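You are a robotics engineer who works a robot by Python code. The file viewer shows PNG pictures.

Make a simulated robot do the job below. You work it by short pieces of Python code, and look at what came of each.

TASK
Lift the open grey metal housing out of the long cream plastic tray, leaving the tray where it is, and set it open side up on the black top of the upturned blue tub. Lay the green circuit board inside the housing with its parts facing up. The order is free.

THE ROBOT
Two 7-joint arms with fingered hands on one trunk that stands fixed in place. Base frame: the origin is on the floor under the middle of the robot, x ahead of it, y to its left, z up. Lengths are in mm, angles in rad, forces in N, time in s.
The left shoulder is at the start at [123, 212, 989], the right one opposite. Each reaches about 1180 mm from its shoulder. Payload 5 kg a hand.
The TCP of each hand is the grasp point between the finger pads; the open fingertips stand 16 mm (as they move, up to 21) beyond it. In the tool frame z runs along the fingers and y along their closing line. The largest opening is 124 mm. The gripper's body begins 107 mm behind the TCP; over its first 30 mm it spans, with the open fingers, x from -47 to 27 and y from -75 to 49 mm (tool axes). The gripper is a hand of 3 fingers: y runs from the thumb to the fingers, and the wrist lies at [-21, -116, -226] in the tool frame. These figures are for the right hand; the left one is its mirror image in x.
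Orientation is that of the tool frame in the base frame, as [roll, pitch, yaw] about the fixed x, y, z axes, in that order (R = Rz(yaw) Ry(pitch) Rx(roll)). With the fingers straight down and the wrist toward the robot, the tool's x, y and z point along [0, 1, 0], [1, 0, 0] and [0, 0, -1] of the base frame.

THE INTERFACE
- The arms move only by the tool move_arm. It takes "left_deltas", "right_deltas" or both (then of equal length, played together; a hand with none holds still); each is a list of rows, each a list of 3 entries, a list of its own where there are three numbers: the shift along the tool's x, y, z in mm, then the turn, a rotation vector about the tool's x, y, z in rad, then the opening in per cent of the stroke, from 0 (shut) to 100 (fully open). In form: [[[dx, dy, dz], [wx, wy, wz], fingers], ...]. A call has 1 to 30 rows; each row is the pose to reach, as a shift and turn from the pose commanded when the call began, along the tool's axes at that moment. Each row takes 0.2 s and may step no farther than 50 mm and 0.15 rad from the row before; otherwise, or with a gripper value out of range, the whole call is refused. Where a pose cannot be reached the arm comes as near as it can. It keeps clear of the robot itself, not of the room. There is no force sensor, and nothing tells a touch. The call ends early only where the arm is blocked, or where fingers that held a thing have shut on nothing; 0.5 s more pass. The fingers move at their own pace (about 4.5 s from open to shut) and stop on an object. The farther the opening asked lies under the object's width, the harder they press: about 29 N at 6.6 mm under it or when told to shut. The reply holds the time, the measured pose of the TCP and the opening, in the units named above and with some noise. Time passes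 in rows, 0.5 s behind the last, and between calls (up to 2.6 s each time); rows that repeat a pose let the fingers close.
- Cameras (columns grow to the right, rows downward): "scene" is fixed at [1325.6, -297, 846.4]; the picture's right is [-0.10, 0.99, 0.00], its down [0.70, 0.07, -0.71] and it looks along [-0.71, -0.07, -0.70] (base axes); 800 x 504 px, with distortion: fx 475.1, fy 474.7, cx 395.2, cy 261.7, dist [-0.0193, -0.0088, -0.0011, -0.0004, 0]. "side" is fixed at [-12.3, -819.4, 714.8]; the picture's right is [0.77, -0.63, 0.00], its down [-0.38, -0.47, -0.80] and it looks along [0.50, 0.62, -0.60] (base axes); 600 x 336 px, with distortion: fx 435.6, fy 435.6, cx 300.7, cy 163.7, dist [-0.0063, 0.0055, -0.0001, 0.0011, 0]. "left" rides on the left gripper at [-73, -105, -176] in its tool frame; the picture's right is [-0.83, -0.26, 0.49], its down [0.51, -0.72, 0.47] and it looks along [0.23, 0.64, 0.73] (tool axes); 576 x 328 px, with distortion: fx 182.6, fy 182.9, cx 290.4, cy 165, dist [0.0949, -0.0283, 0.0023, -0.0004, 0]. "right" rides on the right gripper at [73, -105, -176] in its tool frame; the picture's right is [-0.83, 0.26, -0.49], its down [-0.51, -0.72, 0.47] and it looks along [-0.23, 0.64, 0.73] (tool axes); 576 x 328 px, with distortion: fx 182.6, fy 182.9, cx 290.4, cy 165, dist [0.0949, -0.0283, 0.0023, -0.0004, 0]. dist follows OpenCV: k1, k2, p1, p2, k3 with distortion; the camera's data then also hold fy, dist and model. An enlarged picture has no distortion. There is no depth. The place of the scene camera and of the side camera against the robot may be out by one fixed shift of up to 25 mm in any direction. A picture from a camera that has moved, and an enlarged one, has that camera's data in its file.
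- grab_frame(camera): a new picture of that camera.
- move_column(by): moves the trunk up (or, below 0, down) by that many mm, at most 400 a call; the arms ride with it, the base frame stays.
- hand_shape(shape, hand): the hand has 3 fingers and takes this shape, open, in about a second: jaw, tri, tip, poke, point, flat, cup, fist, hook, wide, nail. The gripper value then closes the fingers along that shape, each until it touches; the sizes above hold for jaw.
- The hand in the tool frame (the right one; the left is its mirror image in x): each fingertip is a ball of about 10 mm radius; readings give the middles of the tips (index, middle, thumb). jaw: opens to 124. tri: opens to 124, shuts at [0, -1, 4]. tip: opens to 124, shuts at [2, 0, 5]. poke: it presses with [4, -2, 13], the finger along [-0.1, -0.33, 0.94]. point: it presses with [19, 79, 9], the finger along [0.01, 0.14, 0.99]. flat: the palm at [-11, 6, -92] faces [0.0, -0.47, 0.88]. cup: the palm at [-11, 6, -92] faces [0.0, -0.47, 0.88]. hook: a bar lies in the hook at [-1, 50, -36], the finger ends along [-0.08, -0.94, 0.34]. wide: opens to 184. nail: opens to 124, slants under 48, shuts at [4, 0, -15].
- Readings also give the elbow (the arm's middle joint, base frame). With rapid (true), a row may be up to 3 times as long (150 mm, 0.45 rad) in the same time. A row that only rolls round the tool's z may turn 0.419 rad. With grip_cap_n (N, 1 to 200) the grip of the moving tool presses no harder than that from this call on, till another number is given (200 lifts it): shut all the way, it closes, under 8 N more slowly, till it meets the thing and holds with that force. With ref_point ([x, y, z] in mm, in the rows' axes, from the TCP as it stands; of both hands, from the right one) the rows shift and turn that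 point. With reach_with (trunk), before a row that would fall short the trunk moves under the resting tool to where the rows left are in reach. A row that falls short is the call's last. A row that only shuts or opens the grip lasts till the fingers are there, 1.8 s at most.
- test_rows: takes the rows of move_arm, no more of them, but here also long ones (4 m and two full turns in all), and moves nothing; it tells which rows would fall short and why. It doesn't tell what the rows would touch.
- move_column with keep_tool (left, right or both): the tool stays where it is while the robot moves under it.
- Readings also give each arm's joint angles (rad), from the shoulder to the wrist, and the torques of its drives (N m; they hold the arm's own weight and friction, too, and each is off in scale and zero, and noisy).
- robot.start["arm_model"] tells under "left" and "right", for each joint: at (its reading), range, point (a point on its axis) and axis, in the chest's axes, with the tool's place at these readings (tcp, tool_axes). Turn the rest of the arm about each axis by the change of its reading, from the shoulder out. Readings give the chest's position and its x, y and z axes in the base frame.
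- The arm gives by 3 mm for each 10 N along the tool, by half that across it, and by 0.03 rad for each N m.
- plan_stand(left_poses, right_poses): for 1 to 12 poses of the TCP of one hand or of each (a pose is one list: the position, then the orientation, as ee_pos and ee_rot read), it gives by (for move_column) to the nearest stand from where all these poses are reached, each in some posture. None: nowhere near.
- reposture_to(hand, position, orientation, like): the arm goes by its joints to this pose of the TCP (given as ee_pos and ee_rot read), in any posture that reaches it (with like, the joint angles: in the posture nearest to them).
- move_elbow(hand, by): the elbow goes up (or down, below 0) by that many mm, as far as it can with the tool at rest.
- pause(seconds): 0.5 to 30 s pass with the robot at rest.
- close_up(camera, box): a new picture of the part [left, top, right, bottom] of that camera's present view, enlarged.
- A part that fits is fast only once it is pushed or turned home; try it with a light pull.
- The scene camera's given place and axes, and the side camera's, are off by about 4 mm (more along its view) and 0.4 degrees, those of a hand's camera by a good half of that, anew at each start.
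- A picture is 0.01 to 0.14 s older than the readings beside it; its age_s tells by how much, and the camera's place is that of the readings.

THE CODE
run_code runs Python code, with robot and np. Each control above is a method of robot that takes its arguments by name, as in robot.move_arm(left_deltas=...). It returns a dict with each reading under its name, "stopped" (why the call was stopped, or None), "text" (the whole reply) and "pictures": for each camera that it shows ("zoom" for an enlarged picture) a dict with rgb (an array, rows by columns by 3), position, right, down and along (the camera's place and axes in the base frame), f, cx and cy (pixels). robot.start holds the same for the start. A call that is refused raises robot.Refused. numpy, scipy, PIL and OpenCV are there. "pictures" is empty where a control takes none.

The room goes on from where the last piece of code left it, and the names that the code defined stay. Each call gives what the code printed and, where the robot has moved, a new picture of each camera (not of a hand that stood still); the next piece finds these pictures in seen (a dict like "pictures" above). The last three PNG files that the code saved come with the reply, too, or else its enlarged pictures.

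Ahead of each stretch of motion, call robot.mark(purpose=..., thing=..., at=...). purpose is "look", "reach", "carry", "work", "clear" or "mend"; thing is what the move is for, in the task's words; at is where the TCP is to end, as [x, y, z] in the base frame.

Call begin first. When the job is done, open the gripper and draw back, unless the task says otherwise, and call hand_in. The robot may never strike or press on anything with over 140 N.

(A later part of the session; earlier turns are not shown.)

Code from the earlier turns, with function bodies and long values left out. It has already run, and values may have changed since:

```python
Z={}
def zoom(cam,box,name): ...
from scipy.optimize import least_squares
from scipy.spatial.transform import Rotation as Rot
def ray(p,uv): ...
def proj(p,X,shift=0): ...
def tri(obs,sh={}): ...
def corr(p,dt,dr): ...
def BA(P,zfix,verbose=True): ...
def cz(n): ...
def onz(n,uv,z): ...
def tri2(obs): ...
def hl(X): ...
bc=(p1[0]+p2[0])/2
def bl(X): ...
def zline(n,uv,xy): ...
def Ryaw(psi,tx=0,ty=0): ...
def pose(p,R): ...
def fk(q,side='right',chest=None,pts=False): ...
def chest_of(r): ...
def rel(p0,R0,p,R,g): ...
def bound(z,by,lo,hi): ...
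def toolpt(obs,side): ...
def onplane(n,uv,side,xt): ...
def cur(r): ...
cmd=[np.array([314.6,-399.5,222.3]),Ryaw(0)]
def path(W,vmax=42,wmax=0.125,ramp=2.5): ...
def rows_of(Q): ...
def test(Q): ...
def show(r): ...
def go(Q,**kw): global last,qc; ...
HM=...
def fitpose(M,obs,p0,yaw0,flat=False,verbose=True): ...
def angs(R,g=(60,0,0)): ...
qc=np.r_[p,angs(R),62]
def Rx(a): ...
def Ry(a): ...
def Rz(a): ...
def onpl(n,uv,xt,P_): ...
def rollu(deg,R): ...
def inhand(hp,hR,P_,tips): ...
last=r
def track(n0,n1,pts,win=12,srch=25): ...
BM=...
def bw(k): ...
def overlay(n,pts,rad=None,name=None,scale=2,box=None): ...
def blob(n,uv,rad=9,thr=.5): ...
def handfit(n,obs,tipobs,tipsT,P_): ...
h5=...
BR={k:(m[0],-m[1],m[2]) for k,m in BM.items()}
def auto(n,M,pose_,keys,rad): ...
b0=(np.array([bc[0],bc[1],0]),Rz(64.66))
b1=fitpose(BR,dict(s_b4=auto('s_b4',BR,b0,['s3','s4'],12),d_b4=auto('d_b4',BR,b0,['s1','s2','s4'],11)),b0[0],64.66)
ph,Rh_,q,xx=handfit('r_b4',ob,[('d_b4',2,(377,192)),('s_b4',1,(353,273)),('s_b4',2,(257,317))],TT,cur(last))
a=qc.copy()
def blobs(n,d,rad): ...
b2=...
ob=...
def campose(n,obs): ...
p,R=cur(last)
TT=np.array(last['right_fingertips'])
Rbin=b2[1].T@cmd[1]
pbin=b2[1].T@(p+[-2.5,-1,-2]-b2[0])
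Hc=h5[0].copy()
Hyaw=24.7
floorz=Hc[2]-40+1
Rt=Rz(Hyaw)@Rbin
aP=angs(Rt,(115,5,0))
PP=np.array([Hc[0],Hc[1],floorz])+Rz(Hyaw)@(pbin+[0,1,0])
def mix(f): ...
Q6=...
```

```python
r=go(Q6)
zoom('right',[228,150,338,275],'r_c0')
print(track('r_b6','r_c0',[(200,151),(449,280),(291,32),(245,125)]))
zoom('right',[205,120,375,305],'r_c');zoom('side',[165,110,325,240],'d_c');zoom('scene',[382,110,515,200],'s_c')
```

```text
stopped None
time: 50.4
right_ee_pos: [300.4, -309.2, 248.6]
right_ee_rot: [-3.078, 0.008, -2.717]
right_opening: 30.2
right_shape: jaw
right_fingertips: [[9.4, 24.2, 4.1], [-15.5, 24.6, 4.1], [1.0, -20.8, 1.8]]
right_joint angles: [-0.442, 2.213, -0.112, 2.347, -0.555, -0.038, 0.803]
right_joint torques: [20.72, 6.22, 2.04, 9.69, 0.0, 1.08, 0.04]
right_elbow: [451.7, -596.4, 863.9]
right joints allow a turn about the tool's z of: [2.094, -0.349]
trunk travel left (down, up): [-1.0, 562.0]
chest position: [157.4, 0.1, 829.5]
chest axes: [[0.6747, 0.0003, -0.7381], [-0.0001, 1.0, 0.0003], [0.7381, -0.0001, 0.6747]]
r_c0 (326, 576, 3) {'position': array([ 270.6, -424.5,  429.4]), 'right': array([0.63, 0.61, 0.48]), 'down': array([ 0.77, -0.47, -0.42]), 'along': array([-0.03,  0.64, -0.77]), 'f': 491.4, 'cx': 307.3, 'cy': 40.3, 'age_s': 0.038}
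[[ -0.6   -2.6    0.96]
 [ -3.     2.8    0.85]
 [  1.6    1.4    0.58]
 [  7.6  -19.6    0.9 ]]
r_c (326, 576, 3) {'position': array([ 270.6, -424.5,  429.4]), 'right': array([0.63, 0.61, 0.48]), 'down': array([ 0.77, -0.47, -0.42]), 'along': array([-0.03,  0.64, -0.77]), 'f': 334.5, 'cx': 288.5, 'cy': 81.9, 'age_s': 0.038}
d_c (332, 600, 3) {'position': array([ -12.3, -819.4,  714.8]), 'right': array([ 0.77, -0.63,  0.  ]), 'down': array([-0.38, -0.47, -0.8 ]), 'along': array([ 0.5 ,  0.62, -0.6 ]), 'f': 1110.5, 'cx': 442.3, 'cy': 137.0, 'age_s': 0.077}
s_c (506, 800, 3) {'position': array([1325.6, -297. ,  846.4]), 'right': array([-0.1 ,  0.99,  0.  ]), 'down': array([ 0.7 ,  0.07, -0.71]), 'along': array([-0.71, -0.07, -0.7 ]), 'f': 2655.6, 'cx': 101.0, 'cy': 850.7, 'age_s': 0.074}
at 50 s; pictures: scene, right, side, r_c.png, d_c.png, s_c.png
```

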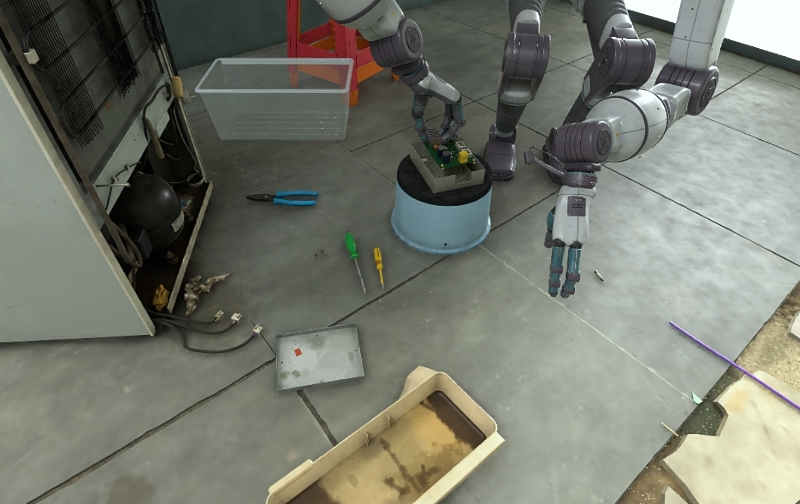

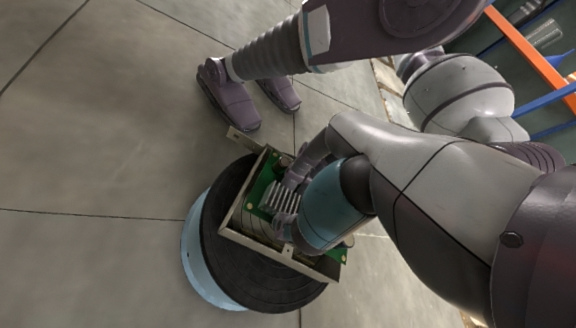

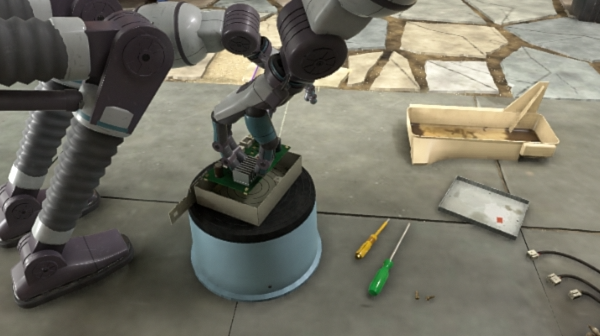

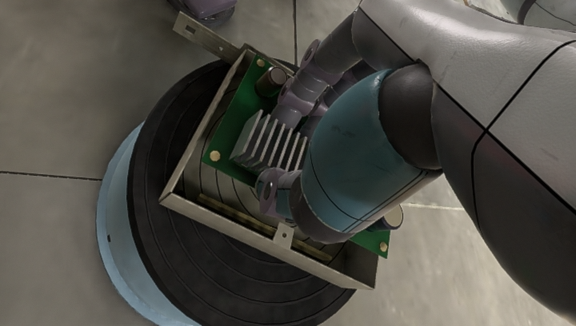

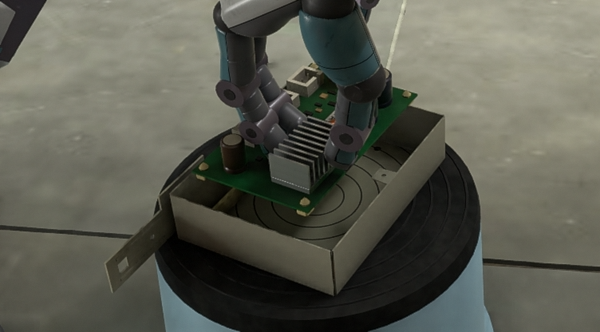

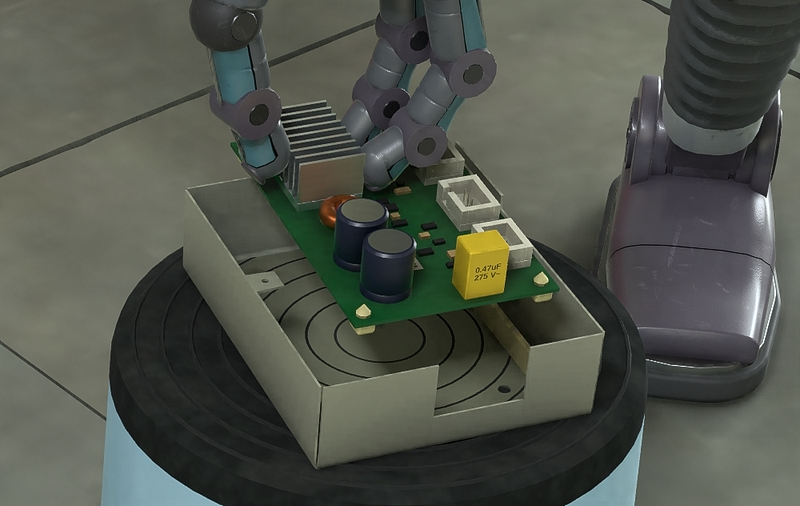

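```python
zoom('side',[186,130,310,230],'d_c2');zoom('scene',[402,132,494,197],'s_c2');zoom('right',[212,138,358,290],'r_c2')
overlay('d_c2',[],scale=3,box=(100,0,500,332));overlay('s_c2',[],scale=2,box=(80,0,720,506));overlay('r_c2',[],scale=3,box=(130,0,430,326))
```

```text
d_c2 (332, 600, 3) {'position': array([ -12.3, -819.4,  714.8]), 'right': array([ 0.77, -0.63,  0.  ]), 'down': array([-0.38, -0.47, -0.8 ]), 'along': array([ 0.5 ,  0.62, -0.6 ]), 'f': 1444.1, 'cx': 474.9, 'cy': 111.8, 'age_s': 0.077}
s_c2 (506, 800, 3) {'position': array([1325.6, -297. ,  846.4]), 'right': array([-0.1 ,  0.99,  0.  ]), 'down': array([ 0.7 ,  0.07, -0.71]), 'along': array([-0.71, -0.07, -0.7 ]), 'f': 3684.2, 'cx': -10.4, 'cy': 1007.7, 'age_s': 0.074}
r_c2 (326, 576, 3) {'position': array([ 270.6, -424.5,  429.4]), 'right': array([0.63, 0.61, 0.48]), 'down': array([ 0.77, -0.47, -0.42]), 'along': array([-0.03,  0.64, -0.77]), 'f': 405.8, 'cx': 299.3, 'cy': 59.7, 'age_s': 0.038}
at 50 s; pictures: d_c2_o.png, s_c2_o.png, r_c2_o.png
```

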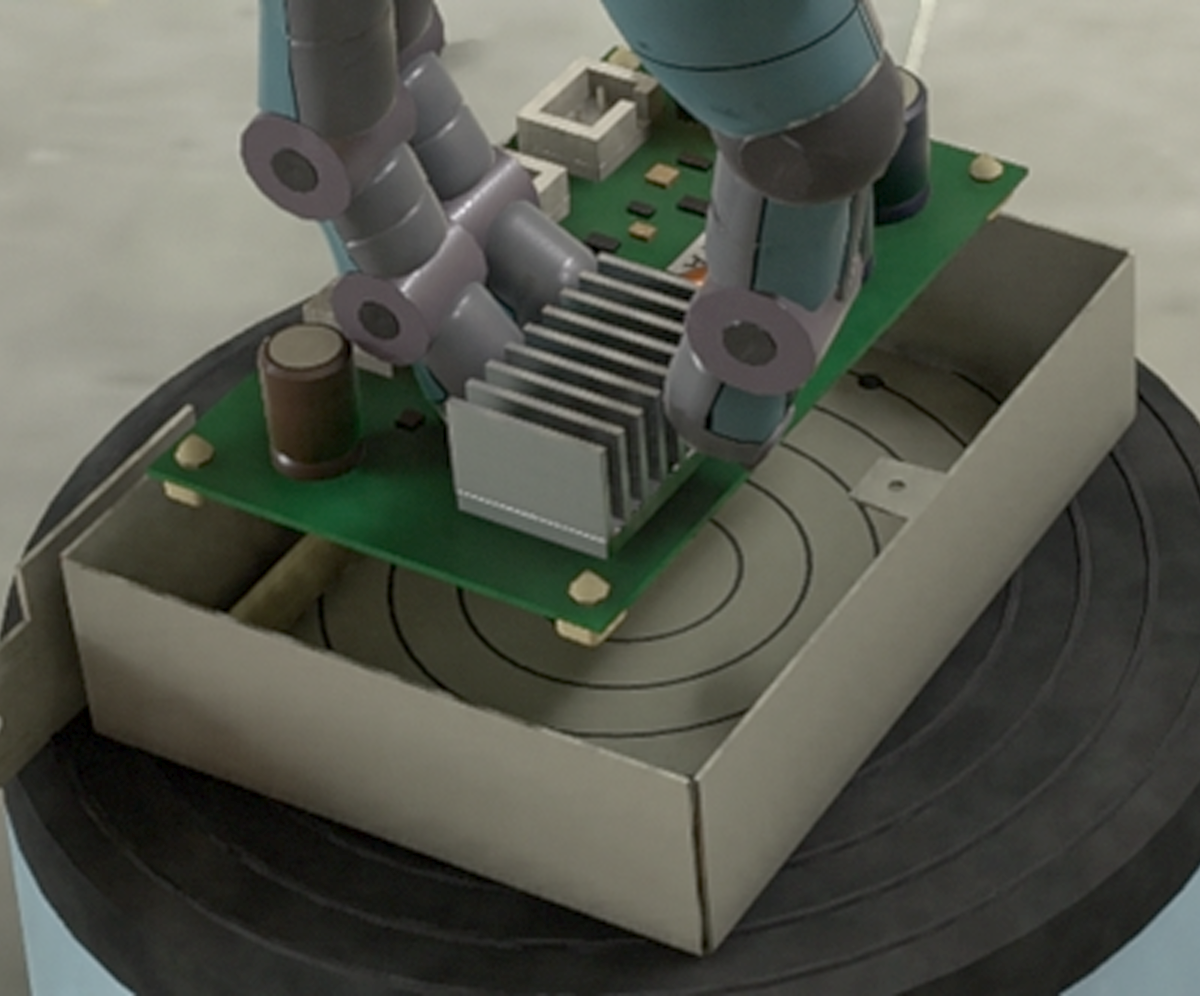

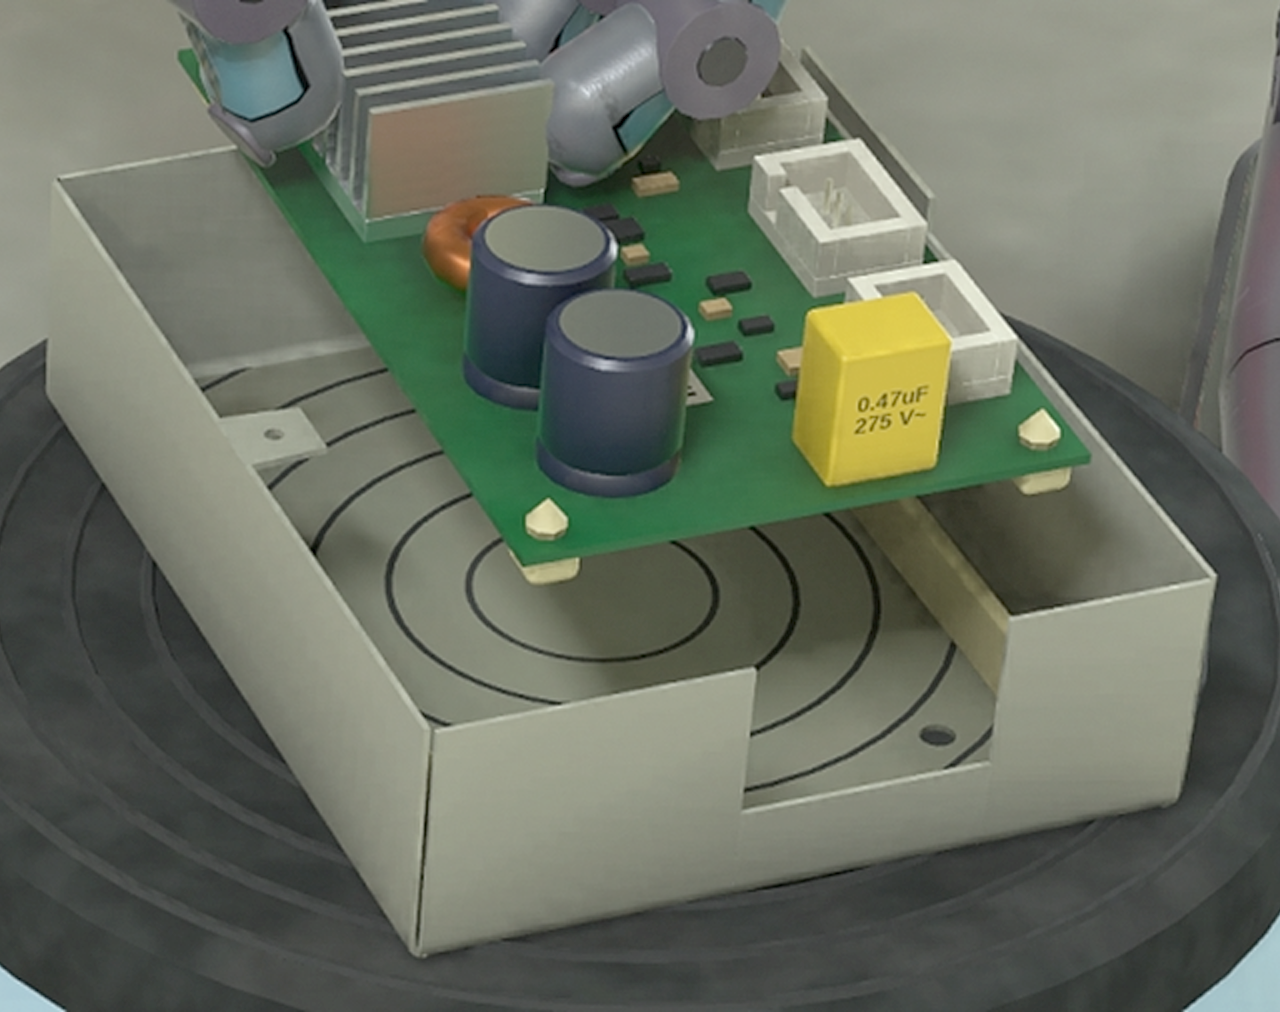

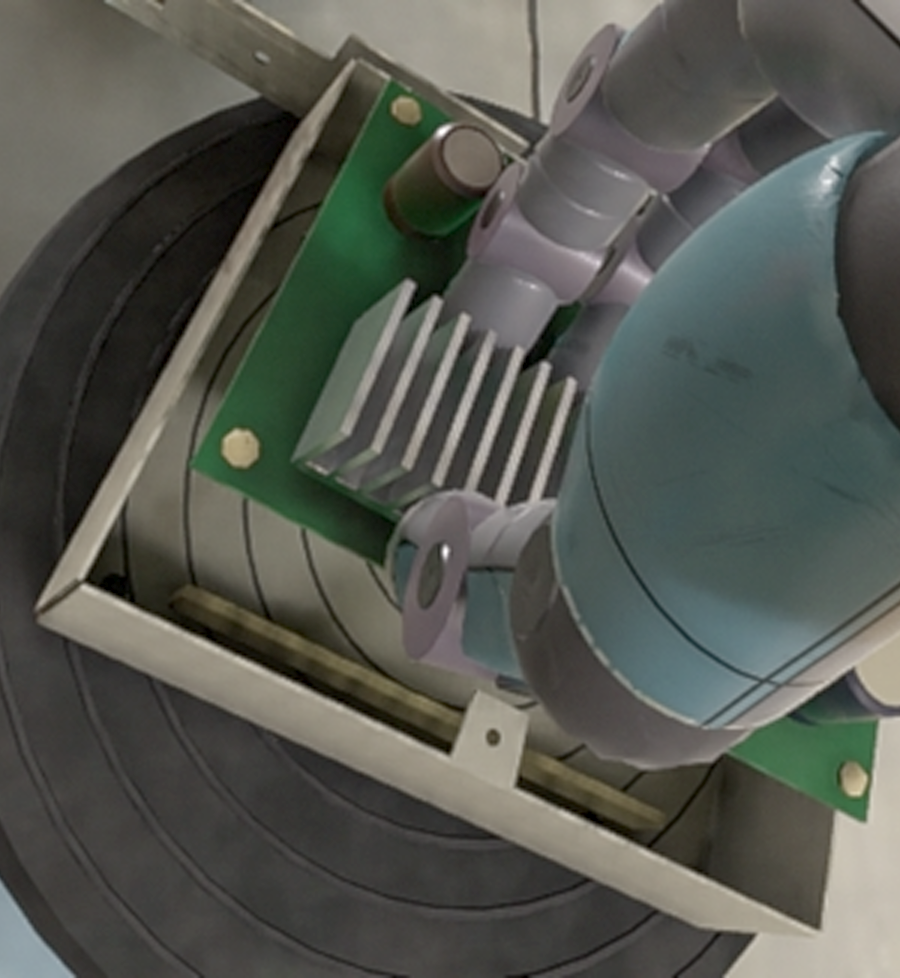

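```python
def cv(d,s,ox,oy=0):return {k:((u+.5)/s-.5+ox,(v+.5)/s-.5+oy) for k,(u,v) in d.items()}
HM2={k:np.array(v,float) for k,v in HM.items()}
for k in ('Ab','Bb','Cb','Db'):HM2[k][2]=-41
def joint(ob,oh,b_init):
    rn=[n for n in ob if n[0]=='r']
    def parts(x):
        Rh=Rot.from_euler('xyz',x[3:6]).as_matrix();Rb=Rot.from_euler('xyz',x[9:12]).as_matrix();return (x[:3],Rh),(x[6:9],Rb)
    def cam(n,x):
        if n[0]=='r':return corr(Z[n],x[12:15],x[15:18])
        if n[0]=='d':return corr(cz(n),x[18:21],np.zeros(3))
        return cz(n)
    def res(x):
        H,B=parts(x);r=[x[12:15]/6,x[15:18]/.01,x[18:21]/1.,x[3:5]/.003]
        for O,M,Pq in ((oh,HM2,H),(ob,BR,B)):
            for n,o in O.items():
                c=cam(n,x)
                for k,uv in o.items():
                    X_=Pq[0]+Pq[1]@np.array(M[k]);r.append((proj(c,X_)[0]-uv)*np.linalg.norm(X_-c['position'])/c['f']/.4)
        return np.concatenate(r)
    s=least_squares(res,np.r_[Hc,0,0,.43,b_init,0,0,.43,np.zeros(9)],loss='soft_l1',x_scale='jac')
    H,B=parts(s.x);print('H',H[0],np.degrees(s.x[3:6]),'rms mm',.4*np.sqrt(np.mean(s.fun[11:]**2)),'max',.4*np.abs(s.fun[11:]).max(),s.x[12:15])
    rp=H[1].T@(B[0]-H[0]);rR=H[1].T@B[1];print('board in housing',rp,Rot.from_matrix(rR).as_euler('xyz',degrees=True))
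    for k in ('k1','k2','k3','k4'):print(k,rp+rR@BR[k])
    return H,B,rp,rR
ob=dict(d_c2=cv(dict(k1=(601,629),k2=(146,473),k3=(1028,169),cap3=(307,345),hs1=(605,448),hs2=(447,401)),3,100),
 s_c2=cv(dict(k1=(179,51),k3=(523,560),k4=(1090,456),cap1=(620,324),cap2=(544,238),hs4=(372,111),hs3=(553,83)),2,80),
 r_c2=cv(dict(k1=(193,465),k2=(389,80),k3=(868,821),s1=(241,447),s2=(406,110),s3=(852,777),cap3=(470,155)),3,130))
ohf=dict(d_c2=cv(dict(A=(697,780),B=(61,557),C=(1132,250),Ab=(706,955),Bb=(94,730),tab1=(897,486)),3,100),
 s_c2=cv(dict(A=(56,179),C=(431,730),D=(1216,577),Cb=(420,957),Db=(1180,800),tab1=(274,434)),2,80),
 d_h=dict(D=(314,27),tab2=(249.5,99.5)),s_h=dict(B=(432,93),tab2=(497,192.5)))
oh=dict(ohf,r_c2=cv(dict(A=(83,582),B=(356,59),C=(822,935),Ab=(35,615),tab1=(493,737)),3,130))
H,B,rp,rR=joint(ob,oh,[317,-271,221])
def inH(X_):return H[1].T@(X_-H[0])
print('thumb IP discs',inH(tri2(dict(d_c=(347,139),r_c=(269,188)))[0]), 'far disc',[inH(onz('s_c',(259,113),z)) for z in (268,271)])
for uv in [(414,184),(420,183)]:print('rail2',inH(onz('s_h',uv,H[0][2]-27.7)))
for uv in [(318,88),(320,108)]:print('rail2 d',inH(onz('d_h',uv,H[0][2]-27.7)),inH(onz('d_h',uv,H[0][2]-40)))
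for uv in [(413,210),(517,345)]:print('rail2 foot',inH(onz('s_h',uv,H[0][2]-40)))
```

```text
H [ 317.66 -271.07  206.33] [ 0.04  0.08 24.47] rms mm 0.378378831955939 max 1.2306697419914554 [-1.5   3.08 -1.68]
board in housing [-2.26 -0.73 15.58] [-0.13  0.99 -0.36]
k1 [-77.74 -46.54  22.79]
k2 [-77.16  46.05  22.58]
k3 [ 72.83 -47.5   20.18]
k4 [73.41 45.1  19.97]
thumb IP discs [-47.52 -62.3   65.21] far disc [array([-32.93, -50.53,  61.66]), array([-27.91, -52.59,  64.67])]
rail2 [-58.16  48.19 -27.82]
rail2 [-58.08  50.99 -27.82]
rail2 d [ 57.96  47.88 -27.66] [ 71.64  57.53 -39.95]
rail2 d [ 40.77  35.68 -27.67] [ 54.04  45.04 -39.96]
rail2 foot [-56.98  48.38 -40.11]
rail2 foot [ 51.02  47.7  -39.97]
at 50 s; pictures: none, as the robot has not moved
```

```python
def target(H,B,rp_t,eul):
    Bt=(H[0]+H[1]@np.array(rp_t),H[1]@Rot.from_euler('xyz',eul,degrees=True).as_matrix())
    dR=Bt[1]@B[1].T;return list(Bt[0]+dR@(cmd[0]-B[0]))+list(angs(dR@cmd[1],qc[3:6]))+[qc[6]]
w1=target(H,B,[0,.3,3],[-.7,.2,0]);w2=target(H,B,[0,.3,-28],[-1.2,0,0]);print(qc,np.array(w1),np.array(w2))
r=go(path([qc,w1,w2],vmax=8,ramp=2.5))
zoom('side',[186,130,310,230],'d_e');zoom('scene',[402,132,494,197],'s_e');zoom('right',[212,120,358,290],'r_e')
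overlay('d_e',[],scale=3,box=(100,0,500,332));overlay('s_e',[],scale=2,box=(80,0,720,506));overlay('r_e',[],scale=3,box=(150,0,450,326))
```

```text
[ 300.16 -307.63  246.76  114.08    3.7    -0.54   15.  ] [ 301.58 -305.77  234.02  114.4     4.26   -1.33   15.  ] [ 301.37 -305.6   203.14  114.38    4.76   -1.53   15.  ]
stopped None
time: 52.5
right_ee_pos: [301.3, -306.7, 202.9]
right_ee_rot: [-3.063, 0.027, -2.708]
right_opening: 30.2
right_shape: jaw
right_fingertips: [[9.4, 24.2, 4.1], [-15.5, 24.6, 4.1], [1.0, -20.8, 1.8]]
right_joint angles: [-0.609, 2.211, 0.002, 2.271, -0.559, -0.086, 0.78]
right_joint torques: [20.39, 2.06, 1.87, 10.07, -0.01, 1.03, 0.05]
right_elbow: [460.2, -594.4, 813.7]
right joints allow a turn about the tool's z of: [2.094, -0.349]
trunk travel left (down, up): [-1.0, 562.0]
chest position: [157.6, 0.3, 829.5]
chest axes: [[0.6746, 0.0, -0.7382], [0.0, 1.0, 0.0], [0.7382, 0.0, 0.6746]]
d_e (332, 600, 3) {'position': array([ -12.3, -819.4,  714.8]), 'right': array([ 0.77, -0.63,  0.  ]), 'down': array([-0.38, -0.47, -0.8 ]), 'along': array([ 0.5 ,  0.62, -0.6 ]), 'f': 1444.1, 'cx': 474.9, 'cy': 111.8, 'age_s': 0.122}
s_e (506, 800, 3) {'position': array([1325.6, -297. ,  846.4]), 'right': array([-0.1 ,  0.99,  0.  ]), 'down': array([ 0.7 ,  0.07, -0.71]), 'along': array([-0.71, -0.07, -0.7 ]), 'f': 3684.2, 'cx': -10.4, 'cy': 1007.7, 'age_s': 0.118}
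r_e (326, 576, 3) {'position': array([ 267.3, -421.7,  385.4]), 'right': array([0.61, 0.61, 0.49]), 'down': array([ 0.79, -0.47, -0.4 ]), 'along': array([-0.01,  0.63, -0.77]), 'f': 361.8, 'cx': 298.1, 'cy': 88.6, 'age_s': 0.049}
at 52 s; pictures: scene, right, side, d_e_o.png, s_e_o.png, r_e_o.png
```

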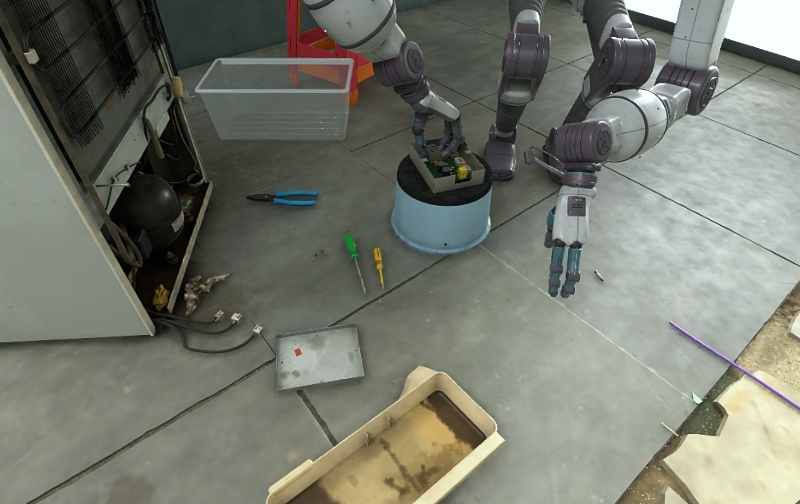

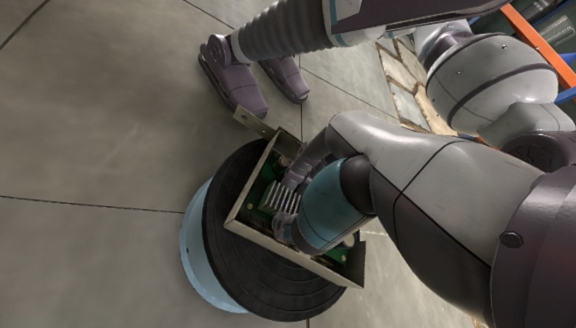

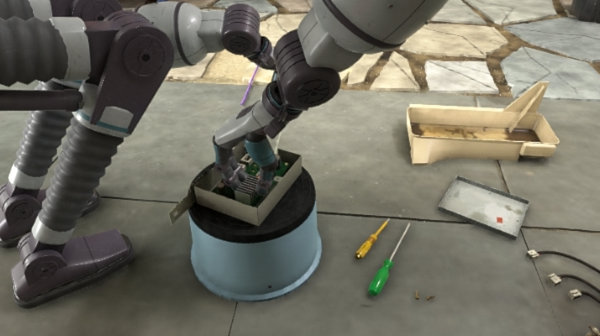

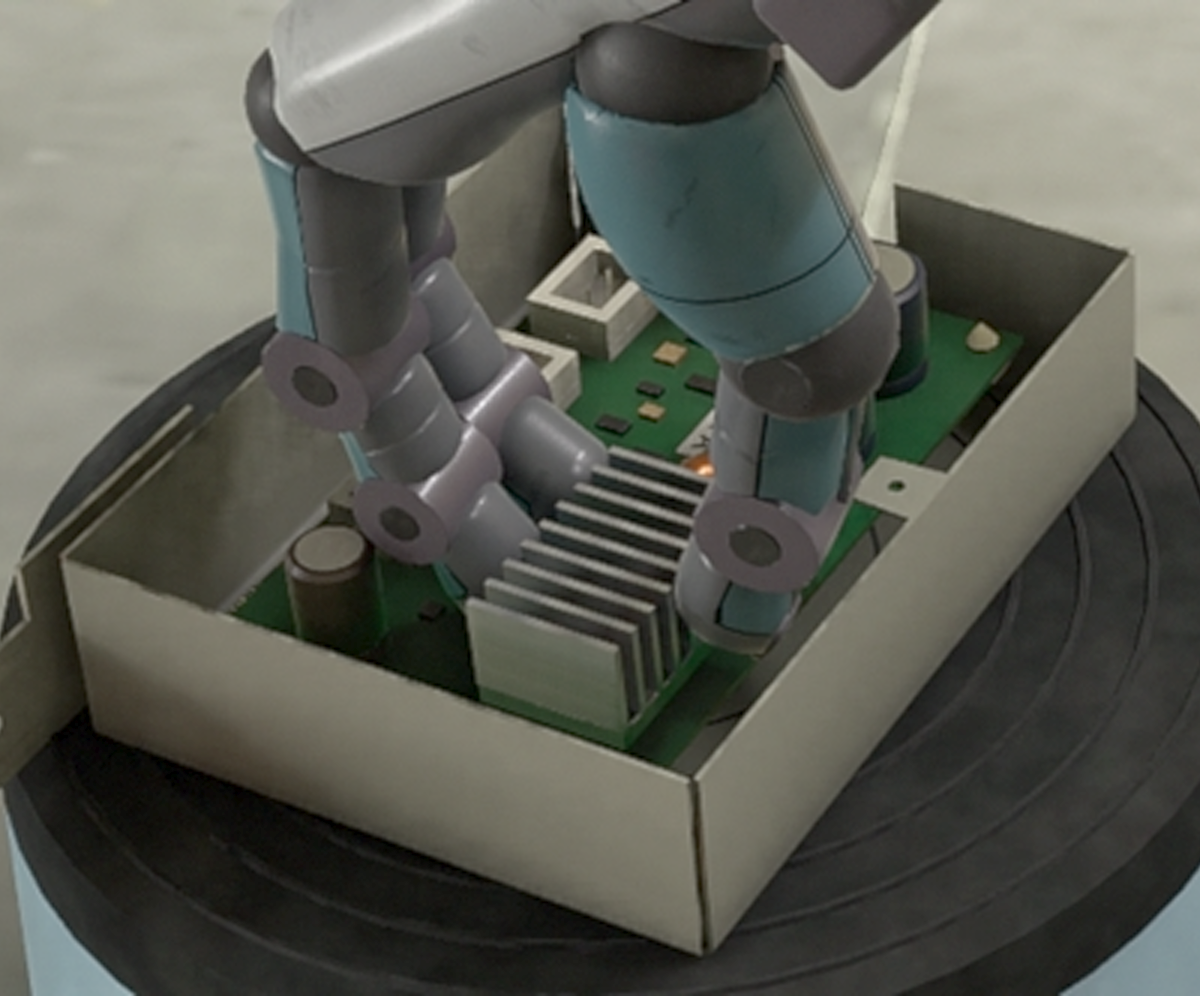

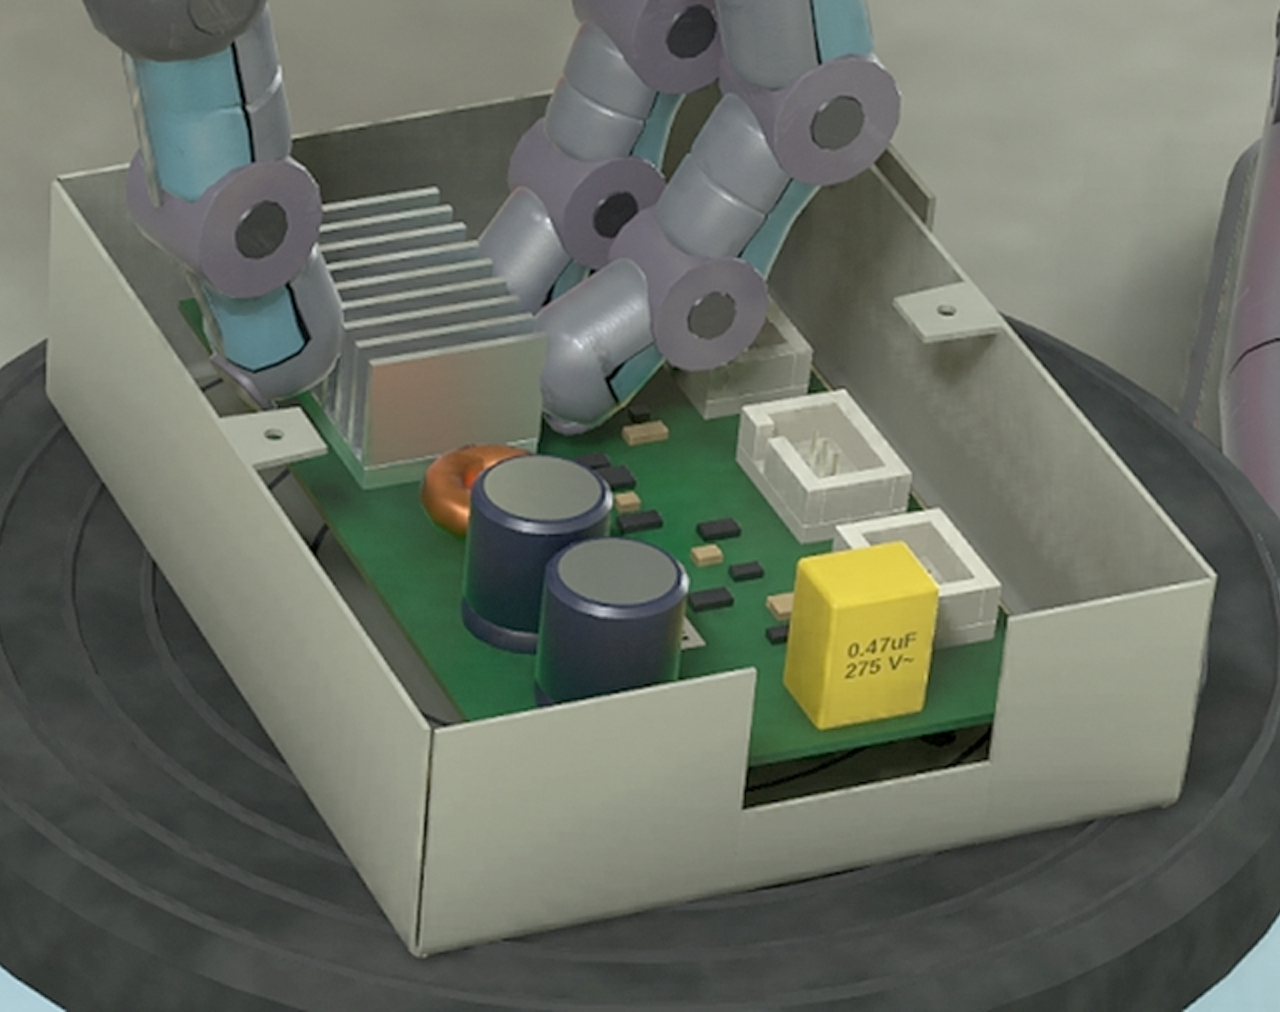

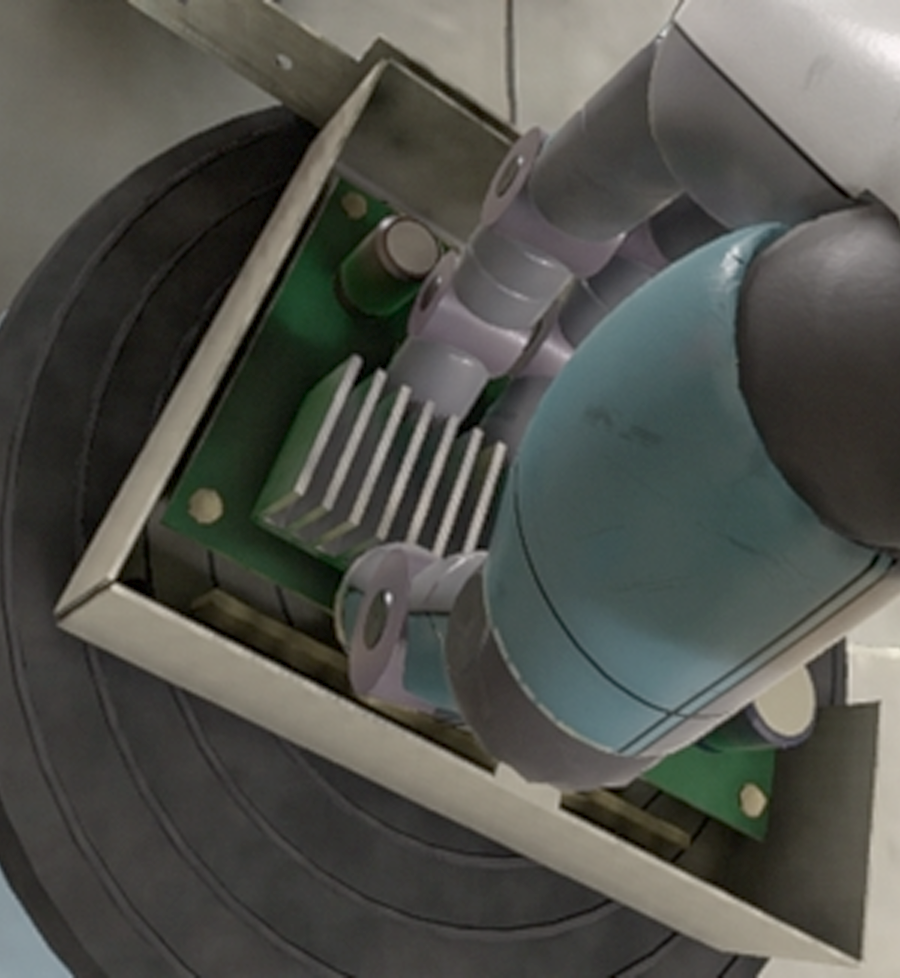

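```python
ob=dict(d_e=cv(dict(k3=(1024,338),cap3=(329,548),hs1=(617,646),hs2=(467,601),hs3=(611,447)),3,100),
 s_e=cv(dict(k1=(180,302),cap1=(617,573),cap2=(542,487),hs4=(371,362),hs3=(547,335),hs2=(437,188)),2,80),
 r_e=cv(dict(k1=(163,522),k2=(340,178),k3=(765,839),s1=(205,506),s2=(354,205),s3=(752,800),cap3=(411,246)),3,150))
oh=dict(ohf,r_e=cv(dict(A=(114,583),B=(385,59),C=(861,963),Ab=(56,620)),3,150),s_e=cv(dict(tab2=(947,310)),2,80))
H,B,rp,rR=joint(ob,oh,[317,-271,178])
```

```text
H [ 317.74 -271.08  206.36] [ 0.04  0.08 24.49] rms mm 0.34607134793981914 max 0.9969905169259938 [-2.02  5.01 -1.12]
board in housing [ -0.47   1.04 -28.86] [-0.77 -0.26 -0.07]
k1 [-75.86 -45.09 -22.78]
k2 [-75.74  47.51 -24.03]
k3 [ 74.74 -45.27 -22.09]
k4 [ 74.86  47.32 -23.34]
at 52 s; pictures: none, as the robot has not moved
```

```python
x,e=tri2(dict(s_h=(493,356.5),d_h=(333,114)));fl=inH(x);print('floor hole',fl,e)
x,e=tri2(dict(s_h=(360.5,300),d_h=(336.5,181)));print('ring',inH(x),e)
fz=float(np.clip(fl[2],-41.5,-39.5))
w2=target(H,B,[-.2,.4,fz+.4],[-.8,-.1,0]);print(np.array(w2)-qc)
r=go(path([qc,w2],vmax=3.5,ramp=2))
zoom('side',[186,130,310,230],'d_f');zoom('scene',[402,132,494,197],'s_f');zoom('right',[212,120,358,290],'r_f')
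overlay('d_f',[],scale=3,box=(100,0,500,332));overlay('s_f',[],scale=2,box=(80,0,720,506));overlay('r_f',[],scale=3,box=(150,0,450,326))
```

```text
floor hole [ 53.83  35.6  -41.27] [0.21 0.21]
ring [ -1.07  -0.24 -41.28] [0.48 0.48]
[  0.6   -0.45 -11.92   0.08   0.03   0.16   0.  ]
stopped None
time: 53.8
right_ee_pos: [301.5, -306.3, 194.3]
right_ee_rot: [-3.058, 0.024, -2.707]
right_opening: 28.2
right_shape: jaw
right_fingertips: [[7.7, 23.4, 5.1], [-15.9, 23.9, 4.9], [0.7, -21.9, 2.5]]
right_joint angles: [-0.641, 2.22, 0.024, 2.253, -0.553, -0.093, 0.78]
right_joint torques: [20.65, 1.19, 0.79, 8.11, -0.03, 0.58, 0.04]
right_elbow: [463.2, -593.3, 806.2]
right joints allow a turn about the tool's z of: [2.094, -0.349]
trunk travel left (down, up): [-1.0, 562.0]
chest position: [157.6, 0.5, 829.5]
chest axes: [[0.6746, -0.0001, -0.7382], [0.0, 1.0, -0.0002], [0.7382, 0.0002, 0.6746]]
d_f (332, 600, 3) {'position': array([ -12.3, -819.4,  714.8]), 'right': array([ 0.77, -0.63,  0.  ]), 'down': array([-0.38, -0.47, -0.8 ]), 'along': array([ 0.5 ,  0.62, -0.6 ]), 'f': 1444.1, 'cx': 474.9, 'cy': 111.8, 'age_s': 0.068}
s_f (506, 800, 3) {'position': array([1325.6, -297. ,  846.4]), 'right': array([-0.1 ,  0.99,  0.  ]), 'down': array([ 0.7 ,  0.07, -0.71]), 'along': array([-0.71, -0.07, -0.7 ]), 'f': 3684.2, 'cx': -10.4, 'cy': 1007.7, 'age_s': 0.065}
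r_f (326, 576, 3) {'position': array([ 269.2, -420.6,  376.7]), 'right': array([0.62, 0.62, 0.49]), 'down': array([ 0.79, -0.47, -0.4 ]), 'along': array([-0.01,  0.63, -0.78]), 'f': 361.8, 'cx': 298.1, 'cy': 88.6, 'age_s': 0.028}
at 54 s; pictures: scene, right, side, d_f_o.png, s_f_o.png, r_f_o.png
```

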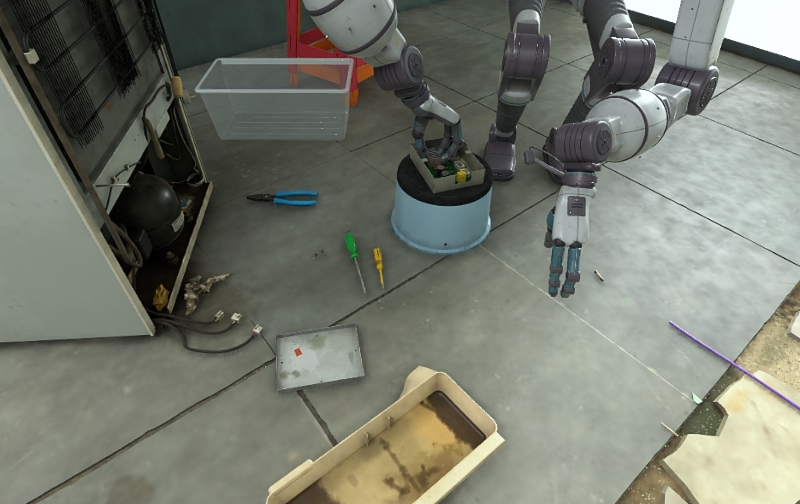

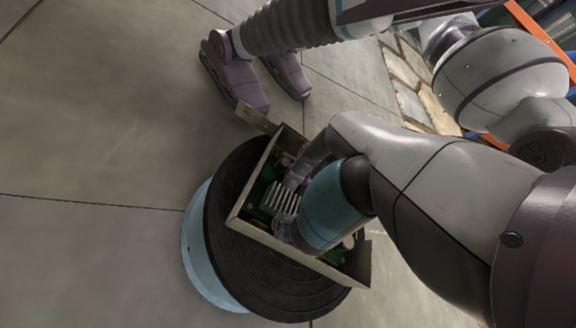

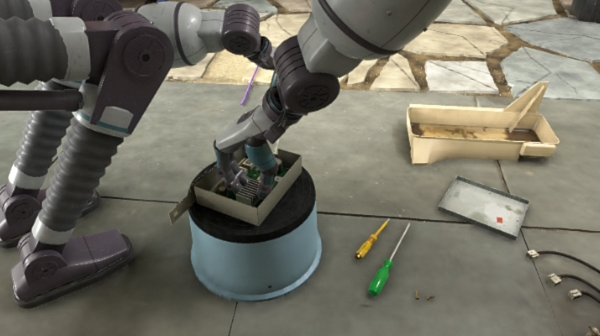

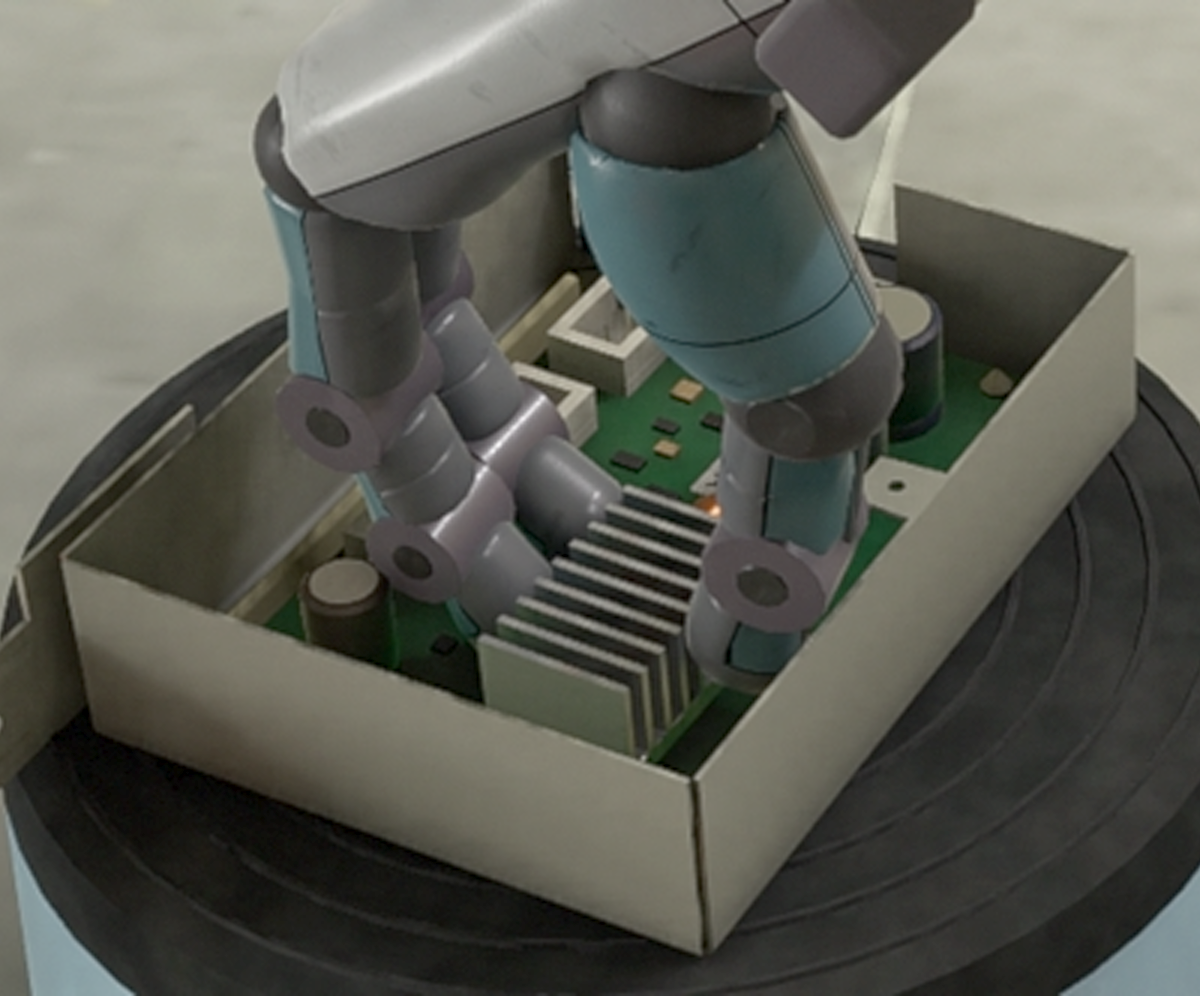

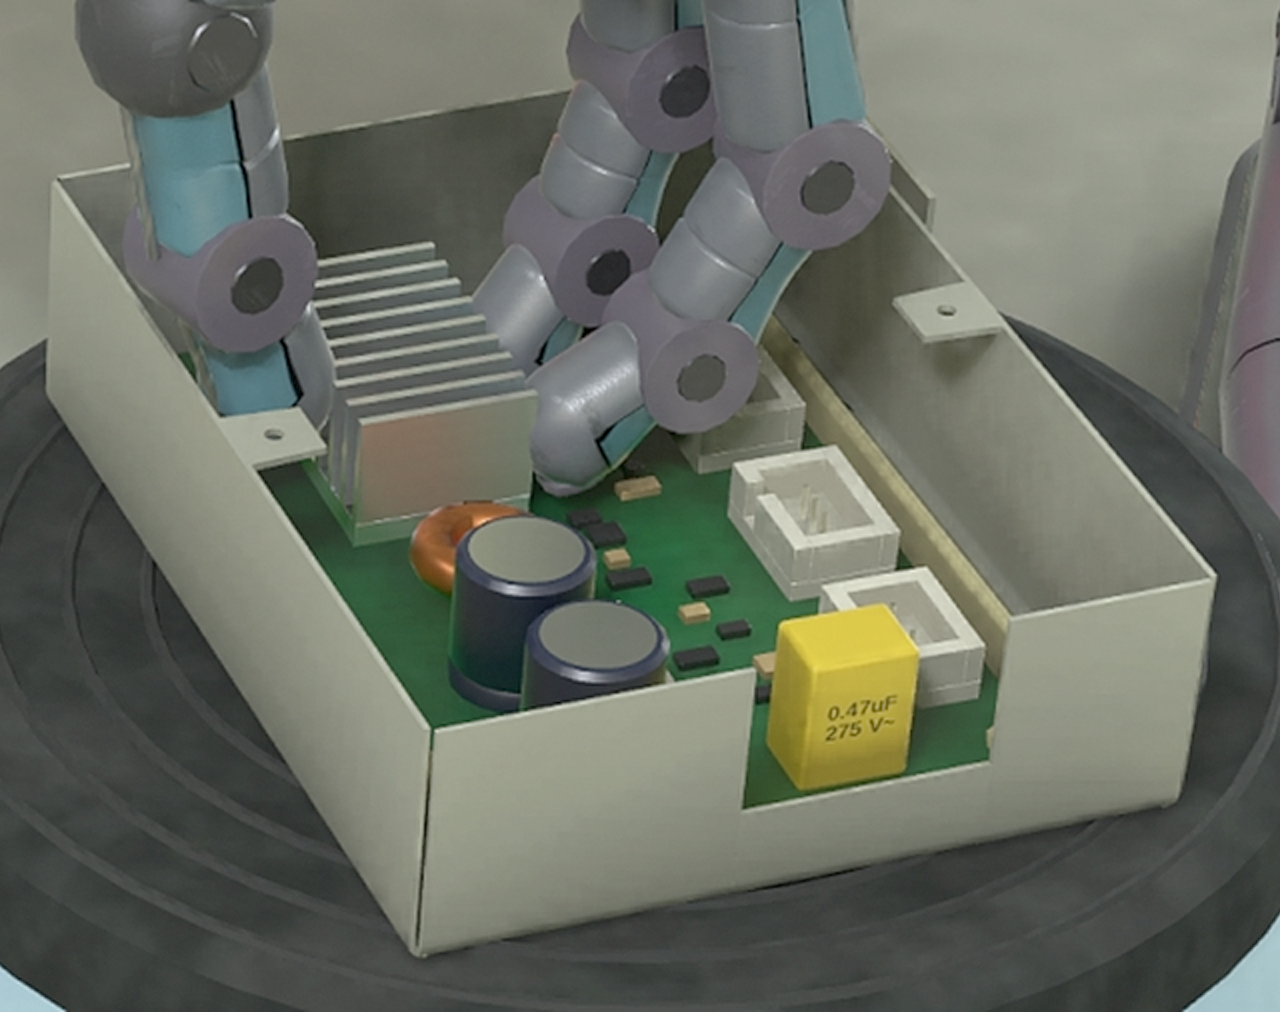

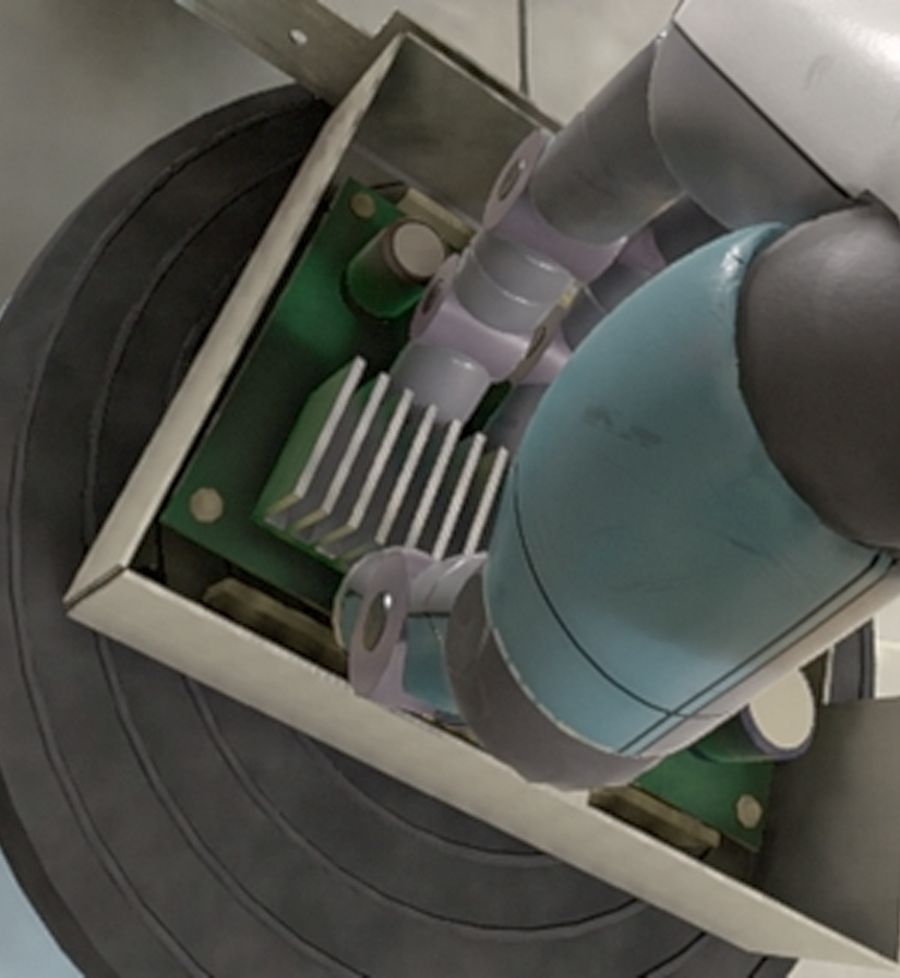

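```python
ob=dict(d_f=cv(dict(cap3=(343,582),hs1=(630,687),hs2=(479,638),hs3=(626,486)),3,100),
 s_f=cv(dict(cap1=(597,635),cap2=(525,549),hs4=(360,421),hs3=(537,392),hs2=(433,242)),2,80),
 r_f=cv(dict(k1=(164,521),k2=(349,178),k3=(759,851),s1=(206,505),s2=(362,206),s3=(748,811),cap3=(418,249)),3,150))
oh=dict(ohf,r_f=cv(dict(A=(126,567),B=(404,32),Ab=(64,609)),3,150),s_e=cv(dict(tab2=(947,310)),2,80))
H,B,rp,rR=joint(ob,oh,[317,-271,168])
```

```text
H [ 317.81 -271.09  206.41] [ 0.02  0.08 24.5 ] rms mm 0.302819684463879 max 1.1108942484150104 [-3.64  4.98 -0.64]
board in housing [  0.97  -0.92 -38.37] [-0.54  0.09 -1.36]
k1 [-75.39 -45.37 -32.02]
k2 [-73.2   47.2  -32.88]
k3 [ 75.17 -48.93 -32.26]
k4 [ 77.36  43.64 -33.13]
at 54 s; pictures: none, as the robot has not moved
```

```python
hu,hv=H[1][:,0],H[1][:,1];ez=np.array([0,0,1.])
def offs(du,dv,dz,g):
    a=qc.copy();a[:3]+=du*hu+dv*hv+dz*ez;a[6]=g;return a
end=offs(0,-70,120,40)
robot.mark(purpose='clear',thing='green circuit board',at=[float(a) for a in end[:3]])
Q=[offs(0,0,0,22),offs(.3,2,1.5,26),offs(.6,4,4,29),offs(.8,4.5,9,29),offs(.8,4.5,18,29)]+list(path([offs(.8,4.5,18,29),offs(.8,3,60,33),end],vmax=24,ramp=1.5))
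t=test(Q)
if 'every row' in t['text']:
    r=go(Q)
    zoom('side',[186,130,310,230],'d_z');zoom('scene',[402,132,494,197],'s_z');zoom('right',[212,90,358,240],'r_z')
    overlay('d_z',[],scale=3,box=(100,0,500,332));overlay('s_z',[],scale=2,box=(80,0,720,506));overlay('r_z',[],scale=2)
```

```text
13 every row is in reach
right fingertips at the last pose, as now bent (base frame): [[315.0, -353.0, 305.0], [336.0, -342.0, 306.0], [339.0, -391.0, 311.0]]
stopped None
time: 56.9
right_ee_pos: [330.7, -371.5, 311.7]
right_ee_rot: [-3.055, 0.025, -2.711]
right_opening: 48.0
right_shape: jaw
right_fingertips: [[8.6, 35.2, 4.9], [-16.0, 34.3, 5.3], [0.7, -34.5, 4.0]]
right_joint angles: [-0.007, 2.152, -0.41, 2.36, -0.606, 0.185, 0.791]
right_joint torques: [17.03, 17.82, 2.9, 6.56, 0.26, 0.86, 0.12]
right_elbow: [380.2, -621.2, 956.8]
right joints allow a turn about the tool's z of: [1.396, -0.698]
trunk travel left (down, up): [-1.0, 562.0]
chest position: [157.5, 0.3, 829.4]
chest axes: [[0.6748, -0.0001, -0.738], [0.0001, 1.0, 0.0], [0.738, -0.0001, 0.6748]]
d_z (332, 600, 3) {'position': array([ -12.3, -819.4,  714.8]), 'right': array([ 0.77, -0.63,  0.  ]), 'down': array([-0.38, -0.47, -0.8 ]), 'along': array([ 0.5 ,  0.62, -0.6 ]), 'f': 1444.1, 'cx': 474.9, 'cy': 111.8, 'age_s': 0.093}
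s_z (506, 800, 3) {'position': array([1325.6, -297. ,  846.4]), 'right': array([-0.1 ,  0.99,  0.  ]), 'down': array([ 0.7 ,  0.07, -0.71]), 'along': array([-0.71, -0.07, -0.7 ]), 'f': 3684.2, 'cx': -10.4, 'cy': 1007.7, 'age_s': 0.09}
r_z (326, 576, 3) {'position': array([ 296.1, -484.8,  492.5]), 'right': array([0.62, 0.62, 0.49]), 'down': array([ 0.79, -0.47, -0.39]), 'along': array([-0.01,  0.63, -0.78]), 'f': 403.9, 'cx': 299.3, 'cy': 163.6, 'age_s': 0.054}
at 57 s; pictures: scene, right, side, d_z_o.png, s_z_o.png, r_z_o.png
```

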